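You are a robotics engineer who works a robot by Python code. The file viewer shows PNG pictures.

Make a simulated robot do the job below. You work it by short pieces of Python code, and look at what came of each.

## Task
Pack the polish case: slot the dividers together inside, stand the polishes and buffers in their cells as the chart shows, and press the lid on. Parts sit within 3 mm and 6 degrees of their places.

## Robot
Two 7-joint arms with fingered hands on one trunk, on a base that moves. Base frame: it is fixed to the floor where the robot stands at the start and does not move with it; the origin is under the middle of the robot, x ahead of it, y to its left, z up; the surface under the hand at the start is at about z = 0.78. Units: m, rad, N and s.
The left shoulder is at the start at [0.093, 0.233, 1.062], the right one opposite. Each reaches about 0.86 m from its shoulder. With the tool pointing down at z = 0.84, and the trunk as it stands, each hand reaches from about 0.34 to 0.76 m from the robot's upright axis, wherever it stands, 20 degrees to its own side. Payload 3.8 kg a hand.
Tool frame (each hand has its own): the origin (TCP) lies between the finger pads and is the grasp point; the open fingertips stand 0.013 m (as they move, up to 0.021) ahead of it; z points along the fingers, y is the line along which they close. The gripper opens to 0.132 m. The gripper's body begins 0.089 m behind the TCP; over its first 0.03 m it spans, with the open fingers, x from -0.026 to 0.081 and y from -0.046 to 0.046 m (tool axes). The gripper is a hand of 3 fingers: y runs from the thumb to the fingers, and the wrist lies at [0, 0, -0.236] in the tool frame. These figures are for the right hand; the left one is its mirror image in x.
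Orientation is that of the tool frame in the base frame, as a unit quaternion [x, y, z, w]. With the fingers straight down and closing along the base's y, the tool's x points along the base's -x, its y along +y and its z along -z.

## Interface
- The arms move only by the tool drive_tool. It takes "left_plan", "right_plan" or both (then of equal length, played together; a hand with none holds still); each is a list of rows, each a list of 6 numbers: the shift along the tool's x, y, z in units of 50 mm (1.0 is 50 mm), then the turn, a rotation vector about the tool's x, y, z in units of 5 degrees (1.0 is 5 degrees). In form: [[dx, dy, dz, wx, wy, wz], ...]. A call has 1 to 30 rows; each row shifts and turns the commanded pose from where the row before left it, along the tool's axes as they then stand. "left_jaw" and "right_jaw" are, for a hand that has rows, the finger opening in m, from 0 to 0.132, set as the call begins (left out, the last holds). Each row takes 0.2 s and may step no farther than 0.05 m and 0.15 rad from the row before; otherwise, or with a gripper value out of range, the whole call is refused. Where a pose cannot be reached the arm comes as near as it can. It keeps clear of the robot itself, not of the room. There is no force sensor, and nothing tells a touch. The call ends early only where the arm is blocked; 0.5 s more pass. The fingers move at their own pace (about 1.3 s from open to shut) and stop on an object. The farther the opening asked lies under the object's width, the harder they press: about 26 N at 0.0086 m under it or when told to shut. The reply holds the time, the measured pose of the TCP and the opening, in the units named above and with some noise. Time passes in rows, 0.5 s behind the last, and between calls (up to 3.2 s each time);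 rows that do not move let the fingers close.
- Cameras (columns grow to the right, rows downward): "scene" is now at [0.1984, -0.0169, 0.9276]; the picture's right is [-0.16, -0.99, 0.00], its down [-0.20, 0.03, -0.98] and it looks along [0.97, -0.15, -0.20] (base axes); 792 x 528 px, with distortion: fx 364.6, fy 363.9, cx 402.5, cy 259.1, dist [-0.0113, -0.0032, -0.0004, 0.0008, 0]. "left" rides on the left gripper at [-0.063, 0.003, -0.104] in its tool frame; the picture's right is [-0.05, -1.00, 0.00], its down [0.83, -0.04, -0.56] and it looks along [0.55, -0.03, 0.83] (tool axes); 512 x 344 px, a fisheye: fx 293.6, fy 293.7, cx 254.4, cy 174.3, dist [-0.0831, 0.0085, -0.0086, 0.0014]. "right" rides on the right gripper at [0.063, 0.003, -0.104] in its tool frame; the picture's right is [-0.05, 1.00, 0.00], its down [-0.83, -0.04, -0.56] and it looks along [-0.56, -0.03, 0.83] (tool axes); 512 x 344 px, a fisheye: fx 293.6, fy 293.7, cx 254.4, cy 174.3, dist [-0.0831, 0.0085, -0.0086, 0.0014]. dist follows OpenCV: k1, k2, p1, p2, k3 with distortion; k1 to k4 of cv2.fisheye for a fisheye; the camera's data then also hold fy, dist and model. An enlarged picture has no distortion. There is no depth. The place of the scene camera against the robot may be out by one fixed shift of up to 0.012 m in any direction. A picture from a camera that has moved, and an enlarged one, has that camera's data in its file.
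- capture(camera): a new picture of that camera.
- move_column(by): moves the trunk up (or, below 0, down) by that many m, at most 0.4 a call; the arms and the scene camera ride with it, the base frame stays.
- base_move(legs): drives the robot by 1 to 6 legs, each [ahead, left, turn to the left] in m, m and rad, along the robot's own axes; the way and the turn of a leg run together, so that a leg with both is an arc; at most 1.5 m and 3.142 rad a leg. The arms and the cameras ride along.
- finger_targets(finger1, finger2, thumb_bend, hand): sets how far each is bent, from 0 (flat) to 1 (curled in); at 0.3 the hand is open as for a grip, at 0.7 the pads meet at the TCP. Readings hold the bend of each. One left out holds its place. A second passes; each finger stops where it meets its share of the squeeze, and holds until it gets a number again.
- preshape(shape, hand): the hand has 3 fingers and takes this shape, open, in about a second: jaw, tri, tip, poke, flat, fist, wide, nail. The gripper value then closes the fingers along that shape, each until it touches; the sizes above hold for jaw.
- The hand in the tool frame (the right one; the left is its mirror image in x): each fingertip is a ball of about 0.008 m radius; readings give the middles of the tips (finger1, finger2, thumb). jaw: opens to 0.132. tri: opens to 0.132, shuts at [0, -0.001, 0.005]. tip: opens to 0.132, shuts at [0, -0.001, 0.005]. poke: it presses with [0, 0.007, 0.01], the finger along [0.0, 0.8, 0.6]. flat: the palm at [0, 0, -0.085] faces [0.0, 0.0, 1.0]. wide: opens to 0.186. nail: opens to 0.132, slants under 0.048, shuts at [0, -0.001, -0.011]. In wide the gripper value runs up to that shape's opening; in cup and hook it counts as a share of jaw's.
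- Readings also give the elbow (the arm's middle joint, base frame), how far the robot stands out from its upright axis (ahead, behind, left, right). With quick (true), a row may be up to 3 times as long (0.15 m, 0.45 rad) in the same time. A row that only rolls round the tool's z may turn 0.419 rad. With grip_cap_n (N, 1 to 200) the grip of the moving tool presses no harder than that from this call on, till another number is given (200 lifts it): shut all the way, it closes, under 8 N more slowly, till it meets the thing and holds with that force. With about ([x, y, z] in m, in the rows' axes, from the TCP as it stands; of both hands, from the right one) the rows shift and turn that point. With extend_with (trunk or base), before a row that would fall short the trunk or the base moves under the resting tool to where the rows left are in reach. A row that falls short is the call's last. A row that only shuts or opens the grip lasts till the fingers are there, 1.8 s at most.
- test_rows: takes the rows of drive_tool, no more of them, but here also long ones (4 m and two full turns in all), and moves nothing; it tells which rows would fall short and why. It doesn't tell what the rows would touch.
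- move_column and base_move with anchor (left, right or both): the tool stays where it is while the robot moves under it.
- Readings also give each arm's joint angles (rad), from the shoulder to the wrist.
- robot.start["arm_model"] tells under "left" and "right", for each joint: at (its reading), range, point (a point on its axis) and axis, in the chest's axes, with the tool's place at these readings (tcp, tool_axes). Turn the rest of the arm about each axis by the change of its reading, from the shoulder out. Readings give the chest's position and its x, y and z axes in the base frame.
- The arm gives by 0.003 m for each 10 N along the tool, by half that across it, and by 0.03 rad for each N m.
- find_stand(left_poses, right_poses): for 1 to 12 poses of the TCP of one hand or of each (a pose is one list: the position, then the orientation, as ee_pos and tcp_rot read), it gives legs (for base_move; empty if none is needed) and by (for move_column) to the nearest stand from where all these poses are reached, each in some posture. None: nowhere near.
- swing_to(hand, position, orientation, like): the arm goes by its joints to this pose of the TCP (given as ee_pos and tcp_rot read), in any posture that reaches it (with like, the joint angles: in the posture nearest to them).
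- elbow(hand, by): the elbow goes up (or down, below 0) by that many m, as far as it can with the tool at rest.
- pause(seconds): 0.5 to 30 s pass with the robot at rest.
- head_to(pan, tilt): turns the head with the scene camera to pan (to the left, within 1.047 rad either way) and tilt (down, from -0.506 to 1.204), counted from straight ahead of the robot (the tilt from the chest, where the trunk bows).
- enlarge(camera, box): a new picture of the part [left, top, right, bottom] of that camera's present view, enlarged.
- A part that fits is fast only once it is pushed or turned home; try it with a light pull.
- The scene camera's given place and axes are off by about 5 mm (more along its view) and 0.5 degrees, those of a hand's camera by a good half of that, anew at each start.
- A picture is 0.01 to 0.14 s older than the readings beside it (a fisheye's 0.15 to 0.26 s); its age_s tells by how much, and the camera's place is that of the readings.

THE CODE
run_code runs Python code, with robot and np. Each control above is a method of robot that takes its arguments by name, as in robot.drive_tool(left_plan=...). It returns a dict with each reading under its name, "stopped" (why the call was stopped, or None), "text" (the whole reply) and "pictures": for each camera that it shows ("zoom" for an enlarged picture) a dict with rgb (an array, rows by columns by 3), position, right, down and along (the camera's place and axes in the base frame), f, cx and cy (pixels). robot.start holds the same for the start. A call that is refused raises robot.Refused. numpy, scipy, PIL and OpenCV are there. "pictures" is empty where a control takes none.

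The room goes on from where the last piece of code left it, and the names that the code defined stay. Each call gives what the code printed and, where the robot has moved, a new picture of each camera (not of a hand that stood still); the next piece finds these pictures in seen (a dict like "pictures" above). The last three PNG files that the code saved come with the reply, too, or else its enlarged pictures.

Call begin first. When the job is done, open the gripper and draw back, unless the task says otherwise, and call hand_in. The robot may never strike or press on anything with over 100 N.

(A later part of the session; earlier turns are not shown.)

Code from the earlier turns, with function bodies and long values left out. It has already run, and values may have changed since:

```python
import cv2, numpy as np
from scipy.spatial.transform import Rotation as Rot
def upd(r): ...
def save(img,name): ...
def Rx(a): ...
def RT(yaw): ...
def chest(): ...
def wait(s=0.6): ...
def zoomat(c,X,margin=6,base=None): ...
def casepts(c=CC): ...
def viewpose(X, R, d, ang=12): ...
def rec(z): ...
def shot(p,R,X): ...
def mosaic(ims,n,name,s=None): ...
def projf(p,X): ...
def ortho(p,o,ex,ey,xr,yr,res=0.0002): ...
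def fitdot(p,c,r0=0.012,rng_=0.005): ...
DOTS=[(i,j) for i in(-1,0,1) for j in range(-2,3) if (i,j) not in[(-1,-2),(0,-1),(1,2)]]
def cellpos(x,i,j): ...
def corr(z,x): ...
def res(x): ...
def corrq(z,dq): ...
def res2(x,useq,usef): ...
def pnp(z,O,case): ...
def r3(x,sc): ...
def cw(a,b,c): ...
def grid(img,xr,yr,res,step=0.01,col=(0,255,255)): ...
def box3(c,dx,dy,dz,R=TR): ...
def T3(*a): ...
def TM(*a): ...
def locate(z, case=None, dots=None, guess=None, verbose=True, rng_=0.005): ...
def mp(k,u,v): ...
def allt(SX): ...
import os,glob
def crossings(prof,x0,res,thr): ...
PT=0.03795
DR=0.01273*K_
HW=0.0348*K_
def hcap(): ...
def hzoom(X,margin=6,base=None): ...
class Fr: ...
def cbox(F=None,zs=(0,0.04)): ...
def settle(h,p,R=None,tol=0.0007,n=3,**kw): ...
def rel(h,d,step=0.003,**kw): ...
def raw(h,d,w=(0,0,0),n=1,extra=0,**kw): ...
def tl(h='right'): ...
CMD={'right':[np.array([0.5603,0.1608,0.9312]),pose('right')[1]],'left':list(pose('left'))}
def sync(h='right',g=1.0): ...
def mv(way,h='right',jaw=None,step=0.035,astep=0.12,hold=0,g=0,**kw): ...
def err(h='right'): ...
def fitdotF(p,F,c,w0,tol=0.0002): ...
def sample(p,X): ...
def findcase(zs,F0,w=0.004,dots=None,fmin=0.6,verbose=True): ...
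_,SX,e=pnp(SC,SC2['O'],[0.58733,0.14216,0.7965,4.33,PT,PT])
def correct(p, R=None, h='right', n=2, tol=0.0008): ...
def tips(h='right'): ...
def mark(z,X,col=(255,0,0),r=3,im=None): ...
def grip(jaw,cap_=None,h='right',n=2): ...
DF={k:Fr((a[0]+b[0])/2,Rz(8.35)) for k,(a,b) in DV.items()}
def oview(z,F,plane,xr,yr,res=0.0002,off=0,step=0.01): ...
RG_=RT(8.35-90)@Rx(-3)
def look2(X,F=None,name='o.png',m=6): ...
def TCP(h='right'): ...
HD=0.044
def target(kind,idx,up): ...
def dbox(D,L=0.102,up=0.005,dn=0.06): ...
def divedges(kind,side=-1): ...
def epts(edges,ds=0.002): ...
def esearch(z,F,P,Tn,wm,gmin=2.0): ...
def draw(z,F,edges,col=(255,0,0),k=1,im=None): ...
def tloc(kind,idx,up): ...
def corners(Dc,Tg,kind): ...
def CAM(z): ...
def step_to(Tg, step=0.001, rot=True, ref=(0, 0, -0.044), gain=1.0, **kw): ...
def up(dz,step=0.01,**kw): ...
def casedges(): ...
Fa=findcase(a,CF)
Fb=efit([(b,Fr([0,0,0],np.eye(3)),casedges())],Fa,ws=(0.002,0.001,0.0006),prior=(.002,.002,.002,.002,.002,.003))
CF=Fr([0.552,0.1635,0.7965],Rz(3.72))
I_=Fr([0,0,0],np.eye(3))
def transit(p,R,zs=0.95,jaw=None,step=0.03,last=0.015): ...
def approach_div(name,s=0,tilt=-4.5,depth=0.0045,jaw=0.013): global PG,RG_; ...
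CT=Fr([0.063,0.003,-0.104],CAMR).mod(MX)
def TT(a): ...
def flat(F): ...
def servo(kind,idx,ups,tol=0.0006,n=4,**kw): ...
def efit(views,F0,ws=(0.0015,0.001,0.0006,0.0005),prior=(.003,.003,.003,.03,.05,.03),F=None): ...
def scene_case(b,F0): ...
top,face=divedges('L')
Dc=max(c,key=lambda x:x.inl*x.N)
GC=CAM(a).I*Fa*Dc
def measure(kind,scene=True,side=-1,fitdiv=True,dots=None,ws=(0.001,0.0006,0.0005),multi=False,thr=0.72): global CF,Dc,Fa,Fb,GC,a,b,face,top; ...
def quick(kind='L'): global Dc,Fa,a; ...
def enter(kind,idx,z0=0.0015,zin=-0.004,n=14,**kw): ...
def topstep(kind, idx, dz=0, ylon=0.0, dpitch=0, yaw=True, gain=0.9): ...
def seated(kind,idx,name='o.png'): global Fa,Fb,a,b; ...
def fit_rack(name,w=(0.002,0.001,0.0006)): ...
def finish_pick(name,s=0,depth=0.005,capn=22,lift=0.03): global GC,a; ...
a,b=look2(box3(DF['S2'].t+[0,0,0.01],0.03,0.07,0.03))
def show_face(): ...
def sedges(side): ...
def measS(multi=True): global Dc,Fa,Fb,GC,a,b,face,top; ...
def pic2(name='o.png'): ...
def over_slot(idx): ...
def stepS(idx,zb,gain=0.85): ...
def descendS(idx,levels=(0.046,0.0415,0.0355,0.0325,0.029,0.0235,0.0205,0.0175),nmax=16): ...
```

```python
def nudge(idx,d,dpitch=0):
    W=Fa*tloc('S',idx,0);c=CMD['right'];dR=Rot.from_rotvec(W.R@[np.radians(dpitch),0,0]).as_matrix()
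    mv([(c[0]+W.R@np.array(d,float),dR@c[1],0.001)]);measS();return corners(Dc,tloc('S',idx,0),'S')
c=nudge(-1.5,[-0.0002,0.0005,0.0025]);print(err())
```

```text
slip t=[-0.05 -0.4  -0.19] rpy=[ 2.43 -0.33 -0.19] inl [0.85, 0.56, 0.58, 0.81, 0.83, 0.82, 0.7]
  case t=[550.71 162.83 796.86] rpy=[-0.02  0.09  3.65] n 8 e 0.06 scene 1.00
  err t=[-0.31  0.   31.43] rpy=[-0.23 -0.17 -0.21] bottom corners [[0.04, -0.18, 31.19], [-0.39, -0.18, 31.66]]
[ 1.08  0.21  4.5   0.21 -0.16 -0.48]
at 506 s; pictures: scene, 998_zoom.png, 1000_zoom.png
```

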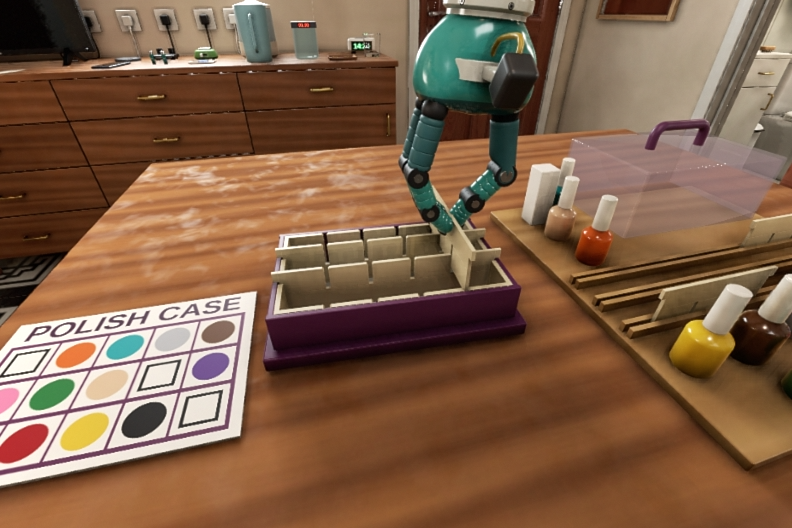

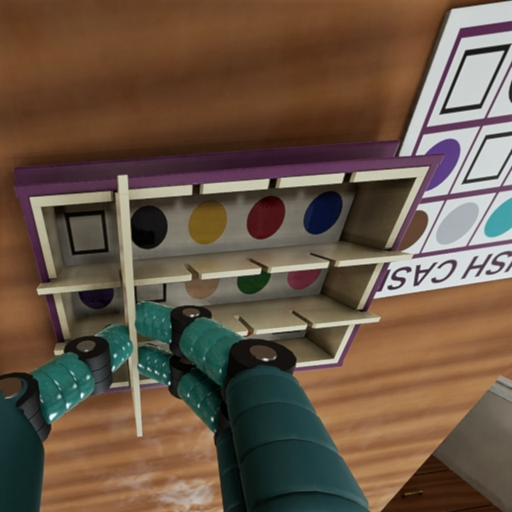

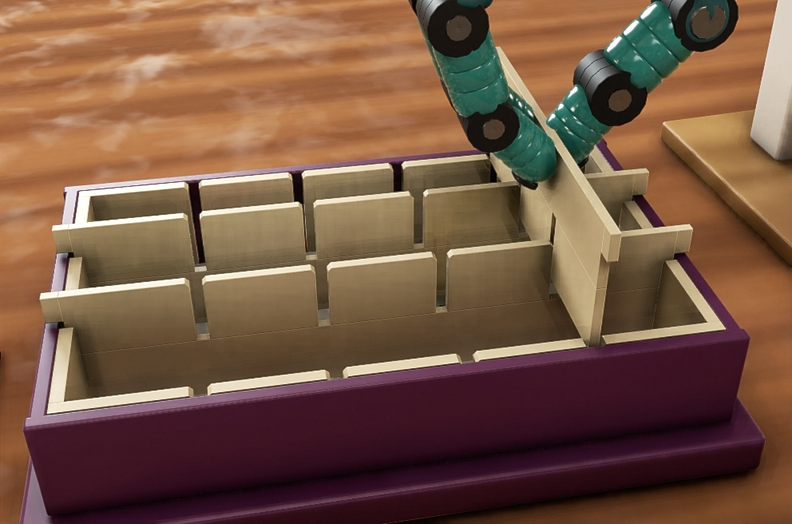

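```python
print(descendS(-1.5));pic2();print(err())
```

```text
err t=[-0.31  0.   31.43] rpy=[-0.23 -0.17 -0.21] bottom corners [[0.04, -0.18, 31.19], [-0.39, -0.18, 31.66]]
aim 29.0
  slip t=[0.01 0.02 0.14] rpy=[-0.22  0.18  0.19] inl [0.83, 0.77, 0.48, 0.7, 0.75, 0.84, 0.85]
  case t=[551.6  163.42 796.9 ] rpy=[-0.04  0.04  3.74] n 8 e 0.06 scene 1.00
  err t=[ 0.08  0.85 28.46] rpy=[-0.44  0.04 -0.  ] bottom corners [[0.05, 0.51, 28.0], [0.05, 0.52, 28.91]]
aim 23.5
  slip t=[-0.05  0.01  0.08] rpy=[ 0.22 -0.24 -0.11] inl [0.83, 0.68, 0.6, 0.73, 0.75, 0.78, 0.84]
  case t=[552.31 162.94 795.29] rpy=[0.02 0.01 3.73] n 7 e 0.08 scene 1.00
  err t=[-0.18  0.3  23.55] rpy=[-0.23 -0.23 -0.09] bottom corners [[0.09, 0.13, 23.32], [-0.1, 0.13, 23.78]]
aim 20.5
  slip t=[ 0.03  0.01 -0.09] rpy=[-0.14  0.27  0.07] inl [0.81, 0.81, 0.73, 0.72, 0.75, 0.78, 0.82]
  case t=[550.98 163.53 796.15] rpy=[-0.03  0.05  3.63] n 7 e 0.05 scene 1.00
  err t=[-0.03  0.26 20.1 ] rpy=[-0.36  0.   -0.05] bottom corners [[0.02, -0.02, 19.73], [-0.08, -0.01, 20.48]]
aim 17.5
  slip t=[-0.06  0.06 -0.2 ] rpy=[ 0.18 -0.25  0.04] inl [0.78, 0.69, 0.71, 0.76, 0.73, 0.8, 0.75]
  case t=[552.37 162.84 795.29] rpy=[ 0.01 -0.01  3.55] n 7 e 0.08 scene 1.00
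  err t=[-0.06 -0.32 17.64] rpy=[-0.27 -0.15  0.02] bottom corners [[0.04, -0.53, 17.37], [0.09, -0.52, 17.92]]
DOWN
True
[ 1.53 -0.18  4.94  0.1  -0.15 -0.71]
at 513 s; pictures: scene, right, o.png
```

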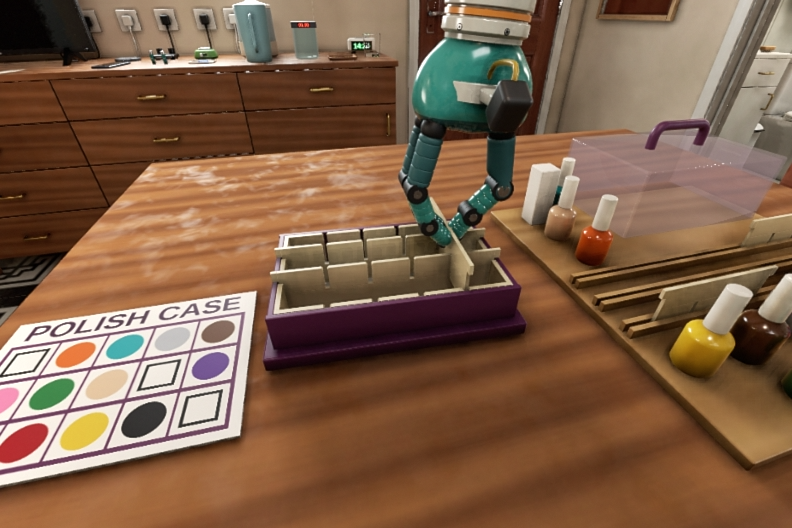

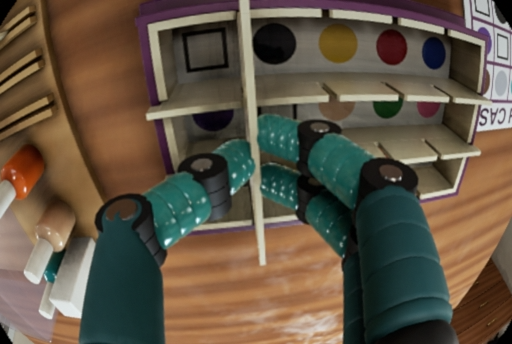

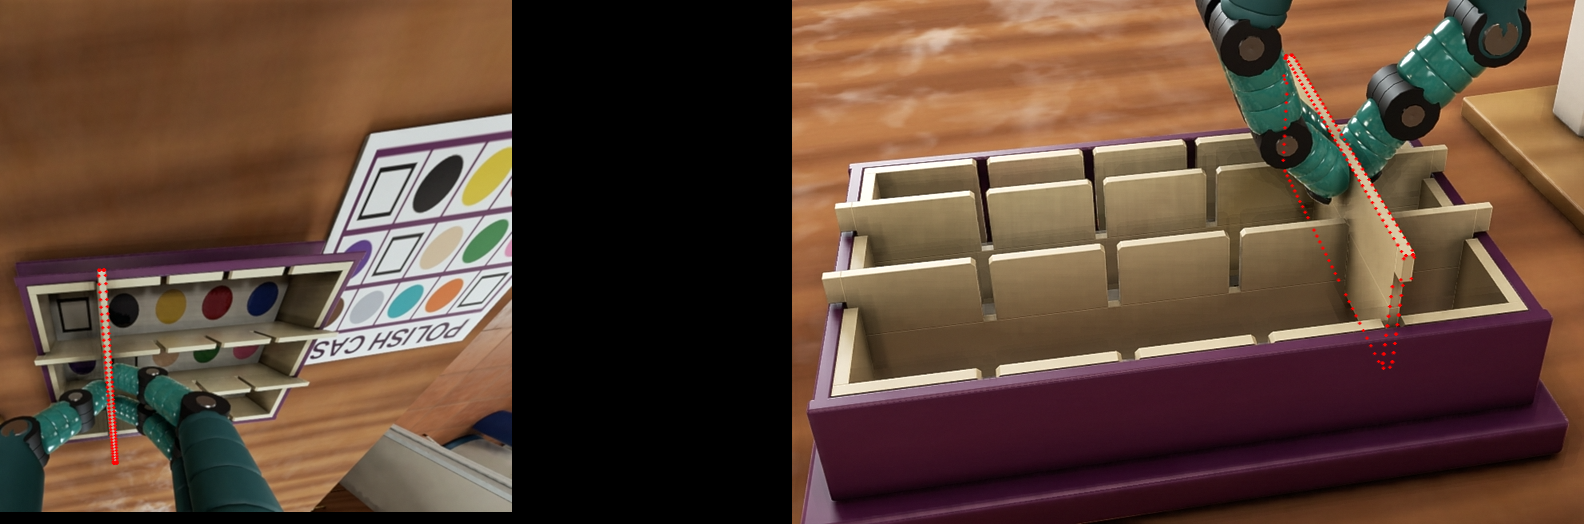

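```python
def seatedS(idx,name='o.png'):
    global a,b,Fa,Fb
    a=hzoom(cbox());Fa=findcase(a,CF,verbose=False,fmin=0.5);b=corr(zoomat('scene',cbox(zs=(0,0.06))),SX);Fb=scene_case(b,Fa)
    top,face=sedges(1);ear=[([x,0.0638,-0.001],[x,0.0638,-0.008]) for x in(-.0015,.0015)]+[([-.001,0.0638,-0.009],[.001,0.0638,-0.009])]*4
    T0=tloc('S',idx,0)
    c=[efit([(a,Fa,top),(b,Fb,top+ear)],T0.mod(np.array([0,0,dz,0,0,0])),prior=(.0005,.0005,.003,.02,.005,.005)) for dz in(0,0.002,0.005,0.009,0.013,0.017)]
    D=max(c,key=lambda x:x.inl*x.N);print('seat',idx,T0.I*D,'inl',[round(float(x.inl),2) for x in c])
    mosaic([draw(a,Fa*D,top),draw(b,Fb*D,top+ear)],2,name);return T0.I*D
grip(0.010,n=3);up(0.015,0.004);up(0.03);wait();sync();seatedS(-1.5)
```

```text
gap 0.009 [[0.0116, 0.0131, 0.0047], [-0.0123, 0.0132, 0.005], [0.0003, -0.0134, 0.0042]]
seat -1.5 t=[-0.25 -0.38 -0.12] rpy=[-0.15  0.31  0.03] inl [0.79, 0.79, 0.77, 0.8, 0.76, 0.77]
at 517 s; pictures: scene, right, o.png
```

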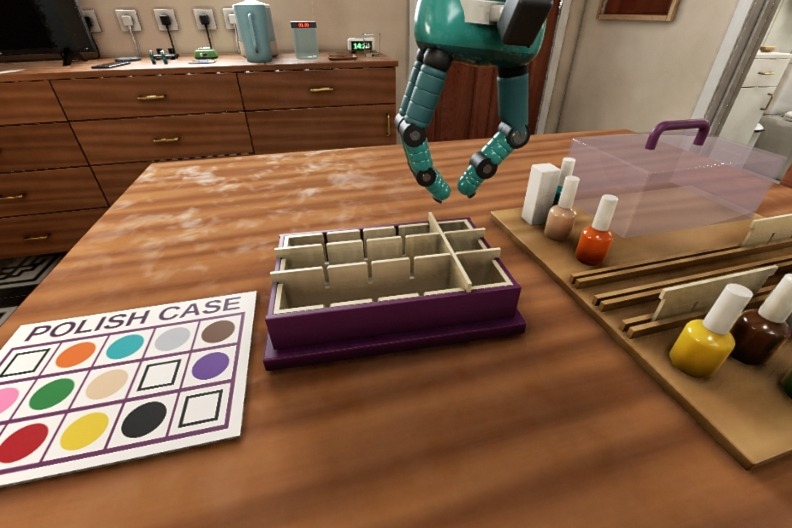

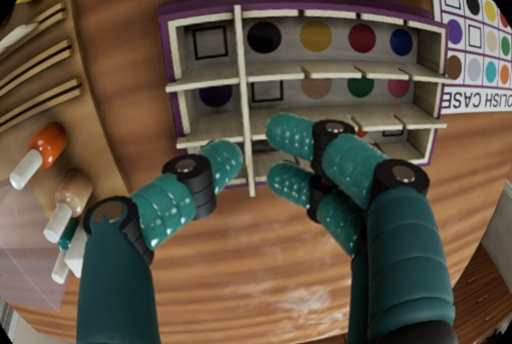

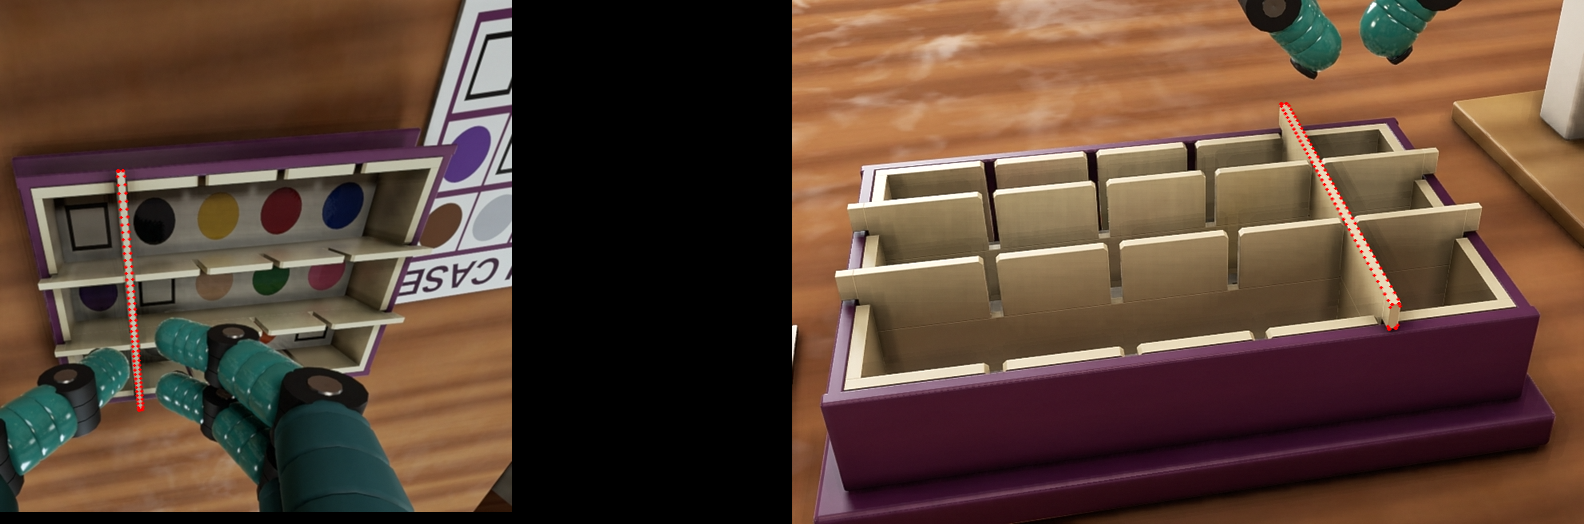

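```python
def dotedges():
    E=[];th=np.linspace(0,2*np.pi,21)
    for i,j in DOTS:
        P=np.c_[i*PT+DR*1.006*np.cos(th),j*PT+DR*1.006*np.sin(th),0*th]
        E+=[(list(P[k]*.75+P[k+1]*.25),list(P[k]*.25+P[k+1]*.75)) for k in range(20)]
    return E
_findcase=findcase
def findcase(z,F0,verbose=True,**kw):
    F=_findcase(z,F0,verbose=verbose,**kw)
    if F is not None and F.n>=5 and F.e<0.2: return F
    S=[F0.mod(np.array([dx,dy,0,0,0,0])) for dx,dy in[(0,0),(.0015,0),(-.0015,0),(0,.0015),(0,-.0015)]]+([F] if F is not None else [])
    c=[efit([(z,I_,casedges()*2+dotedges())],s_,ws=(0.002,0.001,0.0006),prior=(.002,.002,.002,.001,.001,.002)) for s_ in S]
    F=max(c,key=lambda x:x.inl*x.N);F.n=-1;F.e=F.inl
    if verbose: print('case by edges',F,F.inl)
    return F
upd(robot.head_to(pan=-0.6,tilt=0.55))
o=approach_div('S4',tilt=-4);a,b=look2(box3(DF['S4'].t+[0,0,0.02],0.07,0.04,0.03));save(o,'o2.png')
```

```text
S4 shift -2.95 mm 0.03 deg inl [0.68, 0.68, 0.67]
S4 shift 1.11 mm -0.12 deg inl [0.65, 0.38, 0.66]
tips [[13.1, 12.7, 8.2], [14.4, -12.4, 8.2], [-18.4, -0.0, 6.5]]
at 530 s; pictures: scene, right, o.png, o2.png
```

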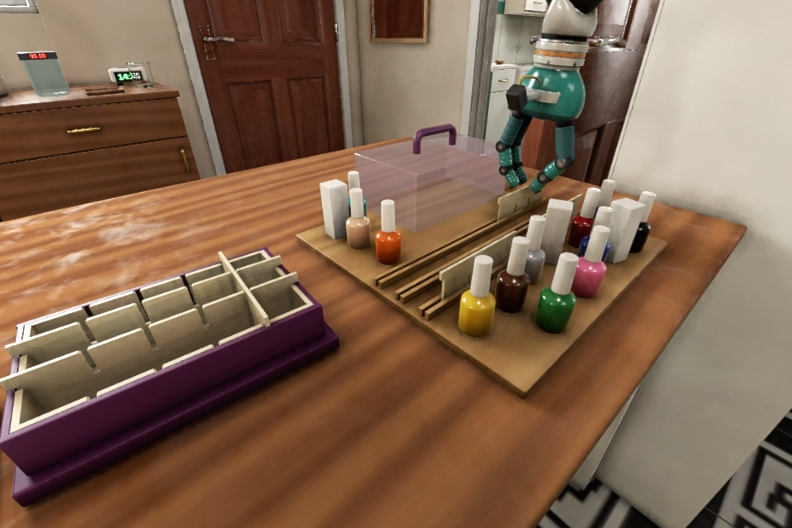

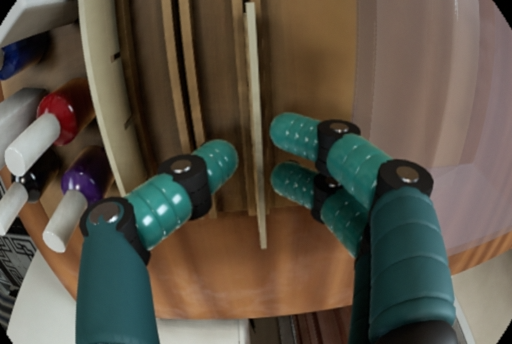

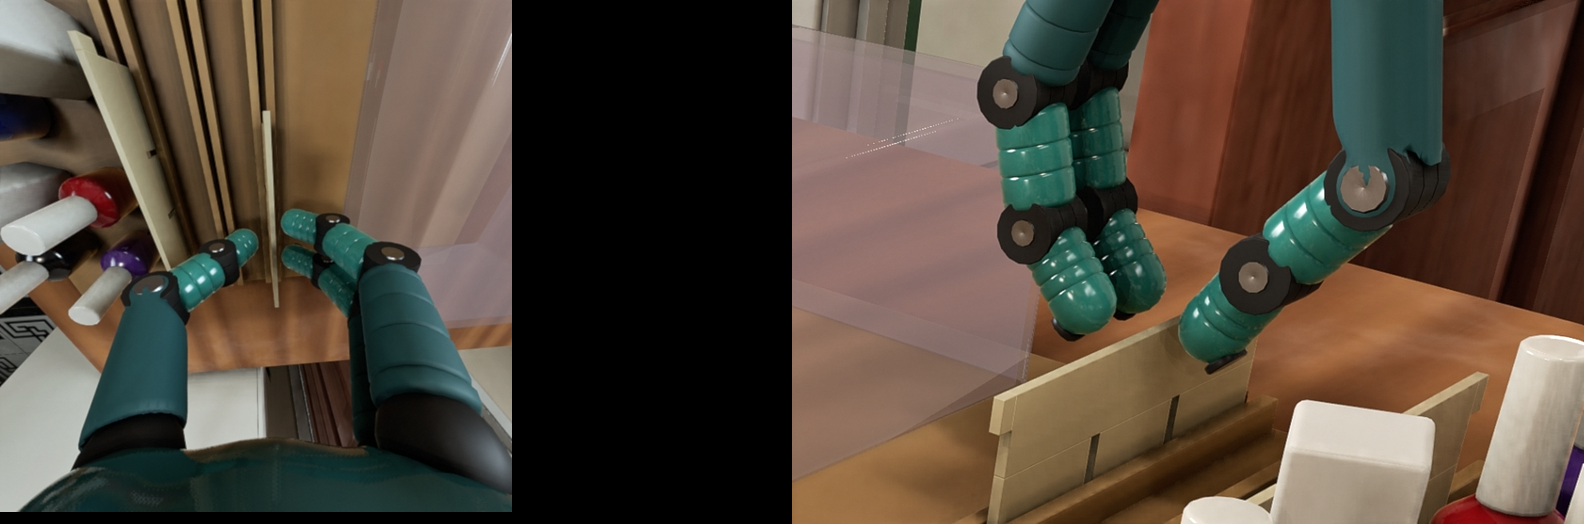

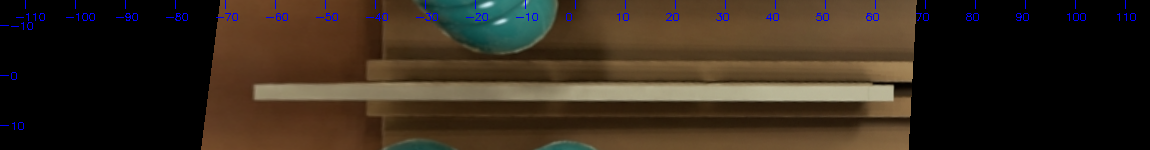

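```python
def strip(a,F,B=I_,ys=((-0.06,-0.035),(0.03,0.055))):
    out=[]
    for y0,y1 in ys:
        xs=np.arange(-0.009,0.009,0.0001);yy=np.arange(y0,y1,0.001)
        X=np.stack(np.broadcast_arrays(xs[None,:],yy[:,None],0.),-1);S=np.median(sample(a,(B*F)(X)),0);v=S[:,2]+0.5*S[:,1]
        k=np.r_[-np.ones(8)/16,np.zeros(2),np.ones(26)/26,np.zeros(2),-np.ones(8)/16]
        r=np.convolve(v,k,'same');r[:25]=r[-25:]=-1e9;out.append(((y0+y1)/2,xs[r.argmax()]-0.00005))
    (ya,xa),(yb,xb)=out;sl=(xb-xa)/(yb-ya)
    return F.mod(np.array([xa-sl*ya,0,0,0,0,-sl]))
def fit_rack(name,w=None):
    F=DF[name];top,face=divedges(name[0]);wait(0.7)
    a=hzoom(F([[0,.07,0],[0,-.07,0],[0.02,0,0],[-0.02,0,0]]))
    F1=efit([(a,I_,top)],strip(a,F),ws=(0.0006,0.0005),prior=(.001,1e-5,1e-5,1e-5,1e-5,.005))
    print(name,'shift %.2f mm %.2f deg'%((F.I*F1).t[0]*1000,np.degrees((F.I*F1).R[1,0])),'inl %.2f'%F1.inl)
    return a,F1
finish_pick('S4');a,b=look2(box3(DF['S4'].t+[0,0,0.01],0.03,0.07,0.03),name='o2.png')
```

```text
S4 shift 3.09 mm -0.01 deg inl 0.93
d [ 3.4  0.8 -7.2]
S4 shift -0.57 mm -0.01 deg inl 0.61
d [ 0.  -0.6 -4.3]
S4 shift -0.90 mm -0.09 deg inl 0.61
tcp in divider [1.1 0.5 0.7]
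gap 0.0002 [[0.0119, 0.0067, 0.0051], [-0.0121, 0.0075, 0.0046], [0.0002, -0.0064, 0.003]]
in tool t=[-0.49 -0.01  0.61] rpy=[179.72  -4.07  89.67] 0.864406779661017
at 540 s; pictures: scene, right, o2.png
```

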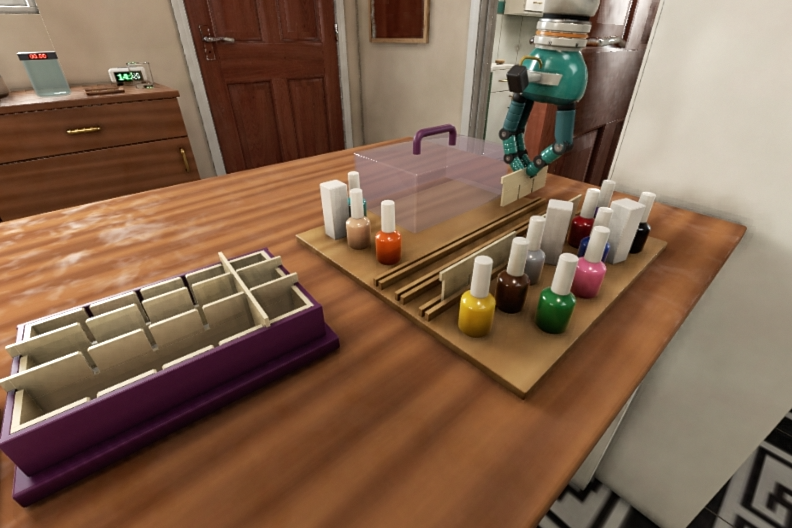

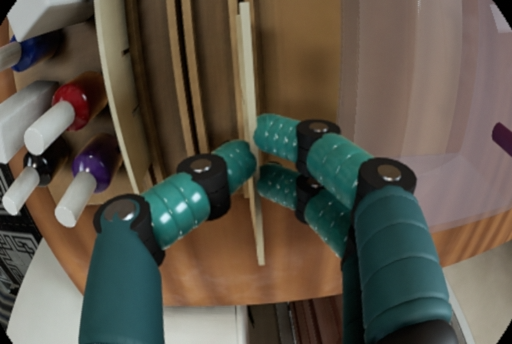

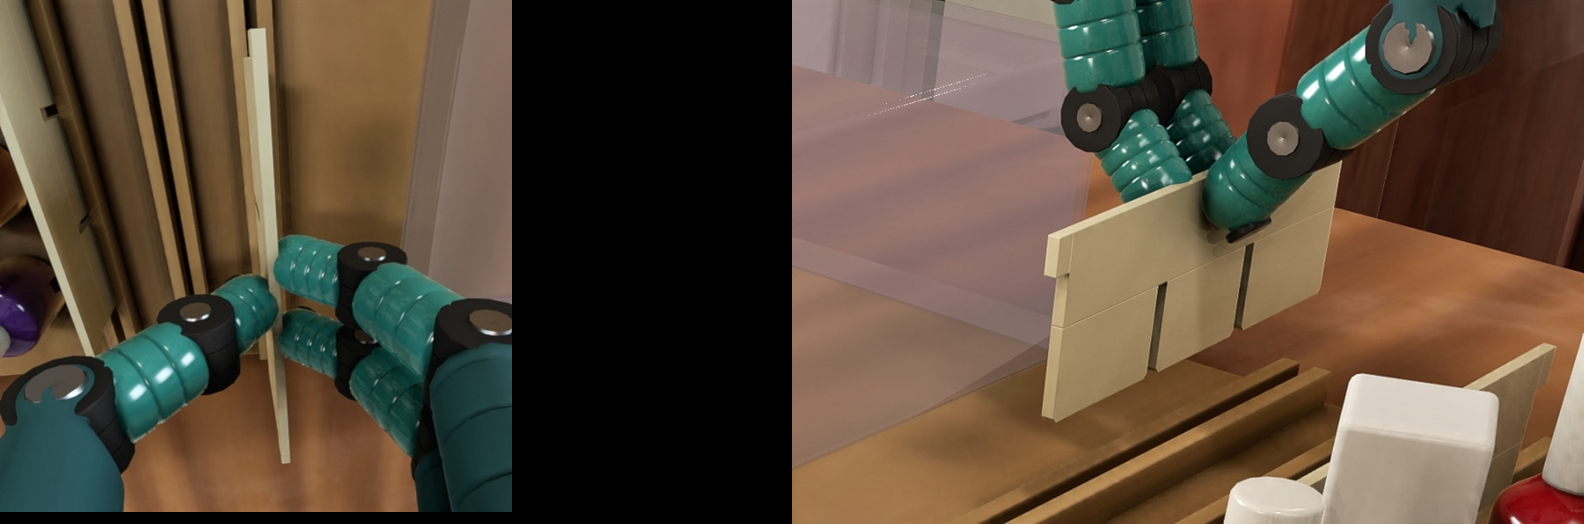

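```python
show_face();os.replace('o.png','o2.png');over_slot(-0.5)
```

```text
multi [0.88, 0.87, 0.67, 0.7, 0.7, 0.87, 0.75, 0.88, 0.76, 0.71]
  slip t=[0.06 0.62 1.06] rpy=[-0.46  1.96  0.31] inl 0.88
  case t=[551.64 162.97 796.2 ] rpy=[-0.13  0.05  3.75] n 7 e 0.11 | scene inl 1.00
  multi [0.86, 0.86, 0.62, 0.75, 0.7, 0.87, 0.85, 0.86, 0.68, 0.69]
  slip t=[ 0.   -0.07  0.04] rpy=[0.06 0.01 0.01] inl 0.87
  case t=[551.64 162.96 796.26] rpy=[-0.08  0.08  3.74] n 8 e 0.16 | scene inl 1.00
t=[ 0.06  0.13 -0.48] rpy=[179.35  -6.04  89.36]
  slip t=[-0.11  0.1  -0.07] rpy=[0.18 0.14 0.4 ] inl [0.88, 0.73, 0.55, 0.88, 0.78, 0.89, 0.85]
  case t=[552.1  163.33 795.88] rpy=[-0.02  0.    3.69] n 7 e 0.04 scene 1.00
  slip t=[-0.16  0.02 -0.09] rpy=[ 0.05 -0.1  -0.1 ] inl [0.86, 0.87, 0.63, 0.86, 0.74, 0.83, 0.86]
  case t=[552.2  163.27 795.71] rpy=[-0.03 -0.01  3.68] n 7 e 0.04 scene 1.00
  err t=[-0.37  0.49  4.81] rpy=[ 0.07 -0.28  0.16] bottom corners [[-0.31, 0.54, 4.88], [0.01, 0.54, 4.74]]
at 556 s; pictures: scene, right, o2.png, o.png
```

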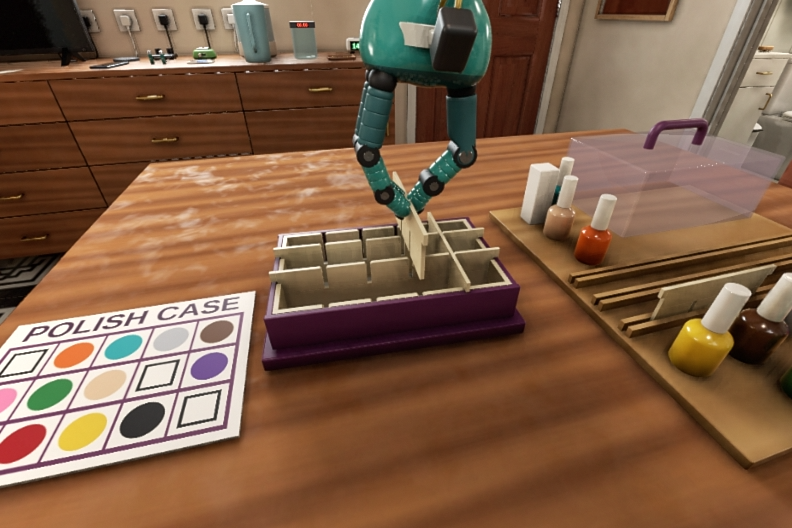

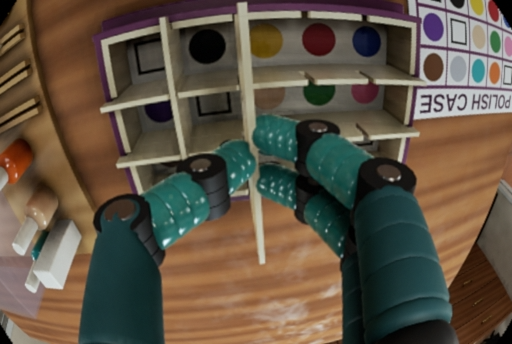

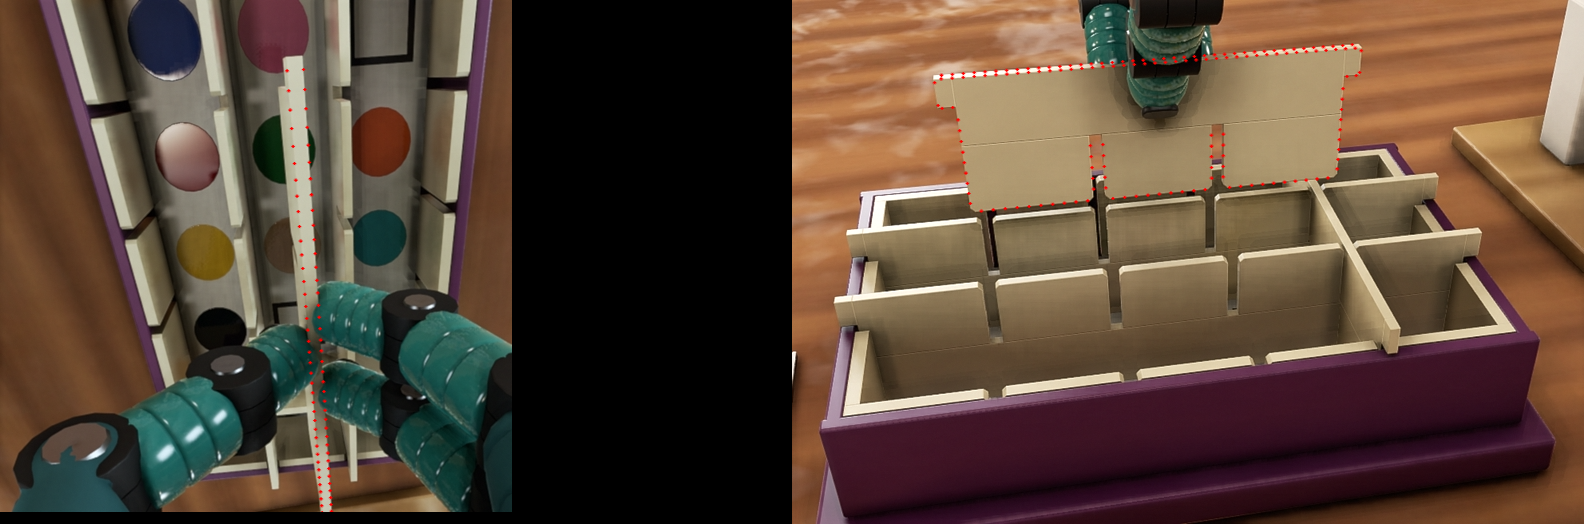

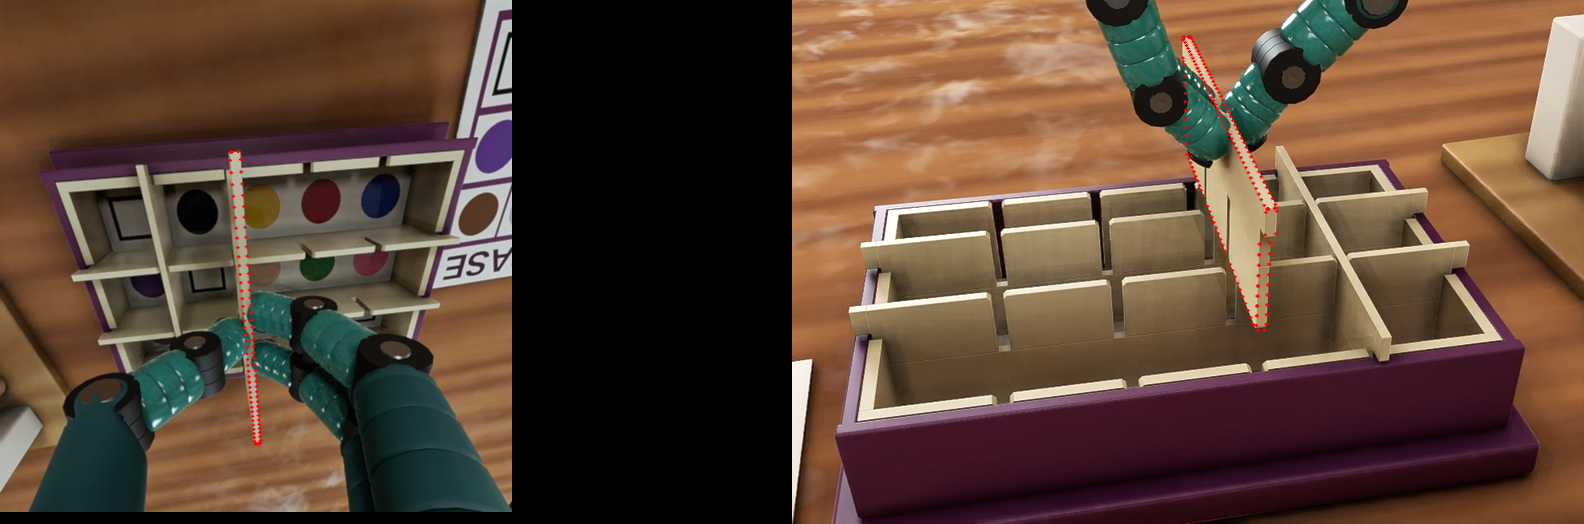

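```python
def descendS(idx,levels=(0.046,0.0415,0.0355,0.0325,0.0295,0.0235,0.0205,0.0175),nmax=20):
    T0=tloc('S',idx,0)
    c=corners(Dc,T0,'S');fix=0
    for k in range(nmax):
        zb=c[:,2].mean();i=0
        while i<len(levels) and zb<levels[i]+0.0012: i+=1
        if i>=len(levels): print('DOWN');return True
        if 0.0342<zb<0.0375 and (np.abs(c[:,0]).max()>0.001 or abs(c[:,1].mean())>0.0007): z=max(zb,0.0352)
        elif 0.0325<c[:,2].max() and zb<=0.0342 and abs(c[:,1].mean())>0.0005: z=zb+0.0003
        else: z=levels[i]
        stepS(idx,z);print('aim %.1f'%(z*1000));measS();c=corners(Dc,T0,'S')
        E=T0.I*Dc;rv=np.degrees(Rot.from_matrix(E.R).as_rotvec())
        while abs(rv[0])>1.2 and 0.031<c[:,2].max()<0.035 and fix<4:
            fix+=1;sg=-np.sign(rv[0]);print('ease')
            c=nudge(idx,[-E.t[0]*.7,sg*0.0005-(E.t[1]-sg*0.0006),abs(c[0,2]-c[1,2])*0.45])
            E=T0.I*Dc;rv=np.degrees(Rot.from_matrix(E.R).as_rotvec());z=1
        if abs(rv[0])>1.5 or abs(rv[1])>3 or Dc.inl<0.6 or c[:,2].mean()>z+0.003: print('CHECK');return False
    return False
def insertS(idx):
    ok=descendS(idx);pic2('o2.png')
    if ok:
        grip(0.010,n=3);up(0.015,0.004);up(0.03);wait();sync();seatedS(idx)
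insertS(-0.5)
```

```text
err t=[-0.37  0.49 48.81] rpy=[ 0.07 -0.28  0.16] bottom corners [[-0.31, 0.54, 48.88], [0.01, 0.54, 48.74]]
aim 46.0
  slip t=[-0.   -0.   -0.03] rpy=[ 0.06 -0.03 -0.02] inl [0.86, 0.59, 0.89, 0.87, 0.86, 0.84, 0.87]
  case t=[552.25 163.14 795.69] rpy=[-0.   -0.03  3.65] n 7 e 0.05 scene 1.00
  err t=[-0.41  0.43 45.11] rpy=[ 0.05 -0.29  0.15] bottom corners [[-0.33, 0.46, 45.16], [-0.03, 0.46, 45.07]]
aim 41.5
  slip t=[ 0.04 -0.05 -0.14] rpy=[-0.08 -0.03  0.02] inl [0.84, 0.47, 0.85, 0.85, 0.84, 0.86, 0.86]
  case t=[552.65 163.15 796.79] rpy=[ 0.03 -0.02  3.64] n 6 e 0.04 scene 1.00
  err t=[-0.5  -0.11 41.77] rpy=[ 0.07 -0.34  0.14] bottom corners [[-0.39, -0.06, 41.84], [-0.1, -0.06, 41.7]]
aim 35.5
  slip t=[-0.05  0.04 -0.02] rpy=[ 0.04  0.07 -0.03] inl [0.85, 0.85, 0.6, 0.85, 0.72, 0.82, 0.86]
  case t=[550.91 163.48 796.47] rpy=[-0.    0.01  3.73] n 6 e 0.04 scene 1.00
  err t=[-0.57 -0.75 36.67] rpy=[ 0.06 -0.26  0.11] bottom corners [[-0.49, -0.7, 36.73], [-0.26, -0.7, 36.6]]
aim 36.7
  slip t=[-0.06  0.07  0.13] rpy=[-0.07  0.02  0.02] inl [0.87, 0.84, 0.6, 0.84, 0.74, 0.84, 0.87]
  case t=[551.39 162.83 796.02] rpy=[-0.05  0.01  3.66] n 6 e 0.05 scene 1.00
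  err t=[-0.49 -0.77 35.67] rpy=[ 0.04 -0.19  0.13] bottom corners [[-0.47, -0.74, 35.71], [-0.2, -0.74, 35.63]]
aim 35.7
  slip t=[ 0.05 -0.03 -0.03] rpy=[-0.04 -0.02 -0.02] inl [0.85, 0.56, 0.86, 0.83, 0.86, 0.82, 0.83]
  case t=[553.18 163.56 795.26] rpy=[ 0.01 -0.01  3.68] n 6 e 0.04 scene 1.00
  err t=[-0.14  0.73 35.5 ] rpy=[ 0.04 -0.26  0.13] bottom corners [[-0.08, 0.76, 35.54], [0.19, 0.76, 35.46]]
aim 35.5
  slip t=[-0.02 -0.01  0.07] rpy=[0.18 0.04 0.  ] inl [0.85, 0.84, 0.74, 0.84, 0.8, 0.85, 0.86]
  case t=[551.44 162.97 796.69] rpy=[-0.06  0.02  3.7 ] n 6 e 0.07 scene 1.00
  err t=[ 0.62 -0.28 35.39] rpy=[ 0.11 -0.28  0.11] bottom corners [[0.73, -0.2, 35.51], [0.95, -0.2, 35.28]]
aim 32.5
  slip t=[0.06 0.   0.13] rpy=[-0.05 -0.03  0.03] inl [0.86, 0.55, 0.87, 0.7, 0.76, 0.84, 0.85]
  case t=[551.7  164.3  796.51] rpy=[-0.03  0.01  3.69] n 6 e 0.05 scene 1.00
  err t=[-0.32 -0.06 31.9 ] rpy=[ 0.07 -0.26  0.14] bottom corners [[-0.27, -0.0, 31.98], [0.02, -0.0, 31.83]]
aim 29.5
  slip t=[-0.01 -0.06  0.02] rpy=[-0.07  0.79 -0.11] inl [0.83, 0.8, 0.54, 0.83, 0.77, 0.82, 0.84]
  case t=[552.1  163.54 797.02] rpy=[-0.01 -0.    3.66] n 6 e 0.06 scene 1.00
  err t=[ 0.68  0.59 30.79] rpy=[-0.04  0.49  0.03] bottom corners [[0.27, 0.56, 30.75], [0.34, 0.56, 30.83]]
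aim 29.5
  slip t=[-0.09  0.13 -0.6 ] rpy=[ 0.6  -0.79 -0.08] inl [0.82, 0.51, 0.64, 0.75, 0.85, 0.88, 0.82]
  case t=[553.41 164.04 795.91] rpy=[-0.02  0.02  3.66] n 6 e 0.04 scene 1.00
  err t=[-0.51 -0.12 29.3 ] rpy=[ 0.63 -0.29 -0.02] bottom corners [[-0.27, 0.36, 29.95], [-0.3, 0.36, 28.66]]
aim 23.5
  slip t=[ 0.01 -0.02 -0.1 ] rpy=[0.19 0.04 0.01] inl [0.82, 0.57, 0.75, 0.74, 0.72, 0.86, 0.82]
  case t=[552.57 162.5  796.29] rpy=[-0.01 -0.    3.72] n 6 e 0.05 scene 1.00
  err t=[ 0.19 -0.77 23.34] rpy=[ 0.8  -0.2  -0.02] bottom corners [[0.37, -0.16, 24.17], [0.33, -0.15, 22.52]]
aim 20.5
  slip t=[0.03 0.01 0.57] rpy=[-0.03 -0.06  0.16] inl [0.81, 0.77, 0.58, 0.7, 0.74, 0.82, 0.81]
  case t=[552.52 163.86 796.4 ] rpy=[-0.02  0.01  3.7 ] n 6 e 0.05 scene 1.00
  err t=[ 0.06 -1.06 20.33] rpy=[ 0.83 -0.3   0.13] bottom corners [[0.14, -0.43, 21.19], [0.42, -0.42, 19.48]]
aim 17.5
  slip t=[ 0.01 -0.04 -0.15] rpy=[-0.48 -0.02  0.  ] inl [0.81, 0.5, 0.74, 0.73, 0.75, 0.75, 0.81]
  case t=[551.83 162.73 795.72] rpy=[0.01 0.03 3.61] n 6 e 0.07 scene 1.00
  err t=[ 0.06 -0.87 18.21] rpy=[ 0.3  -0.33  0.18] bottom corners [[0.12, -0.64, 18.52], [0.49, -0.64, 17.9]]
DOWN
gap 0.0109 [[0.0121, 0.0111, 0.0047], [-0.0125, 0.0125, 0.0048], [0.0003, -0.0139, 0.0043]]
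seat -0.5 t=[-0.32 -0.22 -0.14] rpy=[-0.18  0.16 -0.07] inl [0.87, 0.88, 0.87, 0.84, 0.83, 0.8]
at 580 s; pictures: scene, right, o2.png, o.png
```

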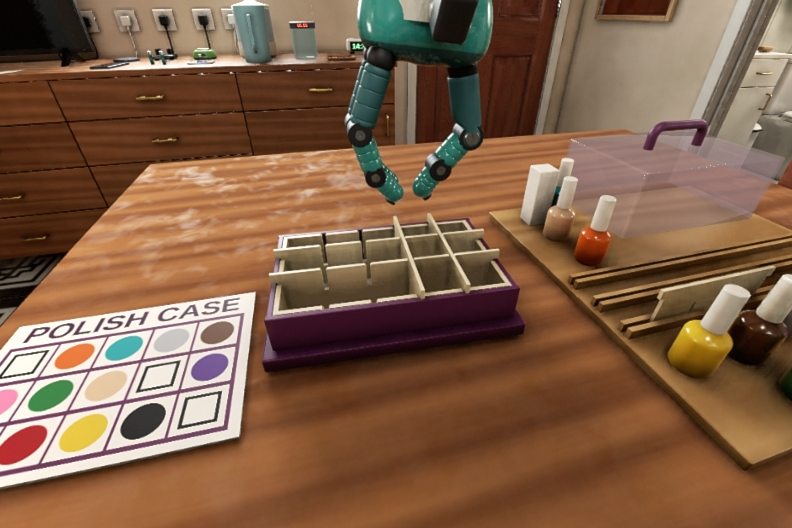

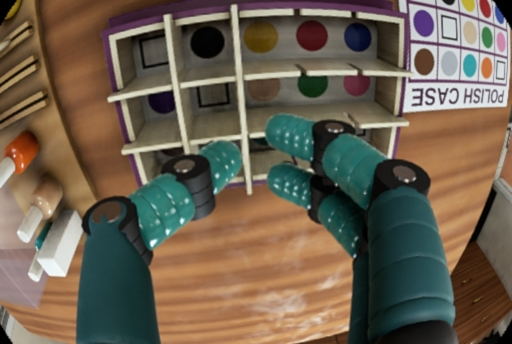

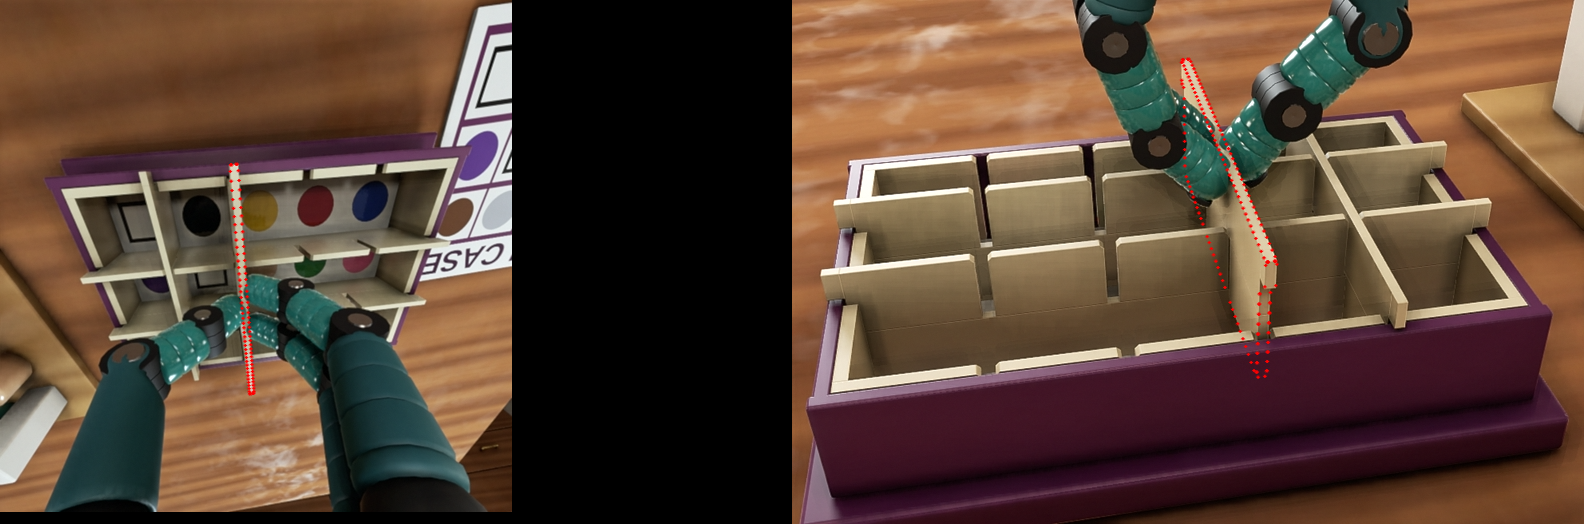

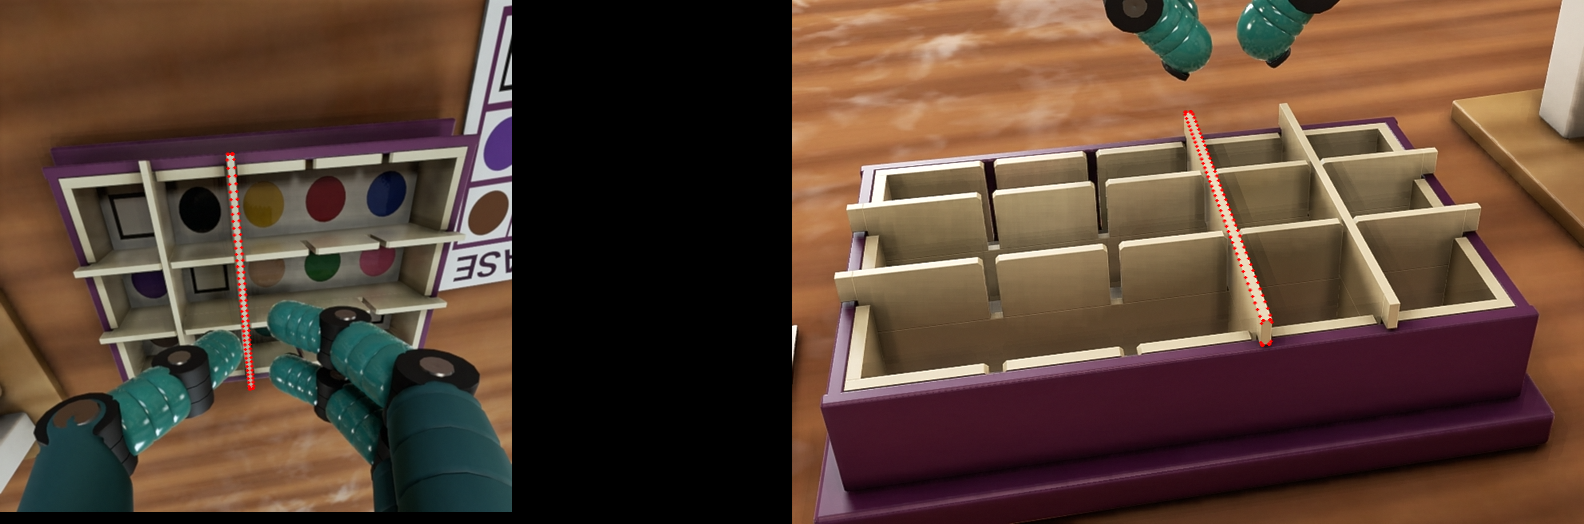

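```python
def approach_div(name,s=0,tilt=-3,jaw=0.012,low=0.013):
    global RG_
    F=DF[name];RG_=RT(8.35-90)@Rx(tilt)
    transit(F([0,s,0.05]),RG_,jaw=jaw);wait();correct(F([0,s,0.05]),RG_)
    a,F1=fit_rack(name);DF[name]=F=F1
    o=oview(a,F,'top',(-.115,.115),(-.015,.015))
    mv([(F([0,s,0.03]),RG_,0.005),(F([0,s,low]),RG_,0.003)]);a,F1=fit_rack(name);DF[name]=F=F1
    print('tips',(F.inv(tips())*1000).round(1).tolist())
    return o
upd(robot.head_to(pan=-0.75,tilt=0.6))
o=approach_div('S1',s=-0.019,low=0.016);a,b=look2(box3(DF['S1']([-0.02,-0.019,0.02]),0.05,0.045,0.03));save(o,'o2.png')
```

```text
S1 shift -0.78 mm -0.10 deg inl 1.00
S1 shift -0.43 mm 0.01 deg inl 0.94
tips [[12.6, -6.4, 12.0], [12.1, -31.0, 11.6], [-15.6, -18.4, 11.6]]
at 593 s; pictures: scene, right, o.png, o2.png
```

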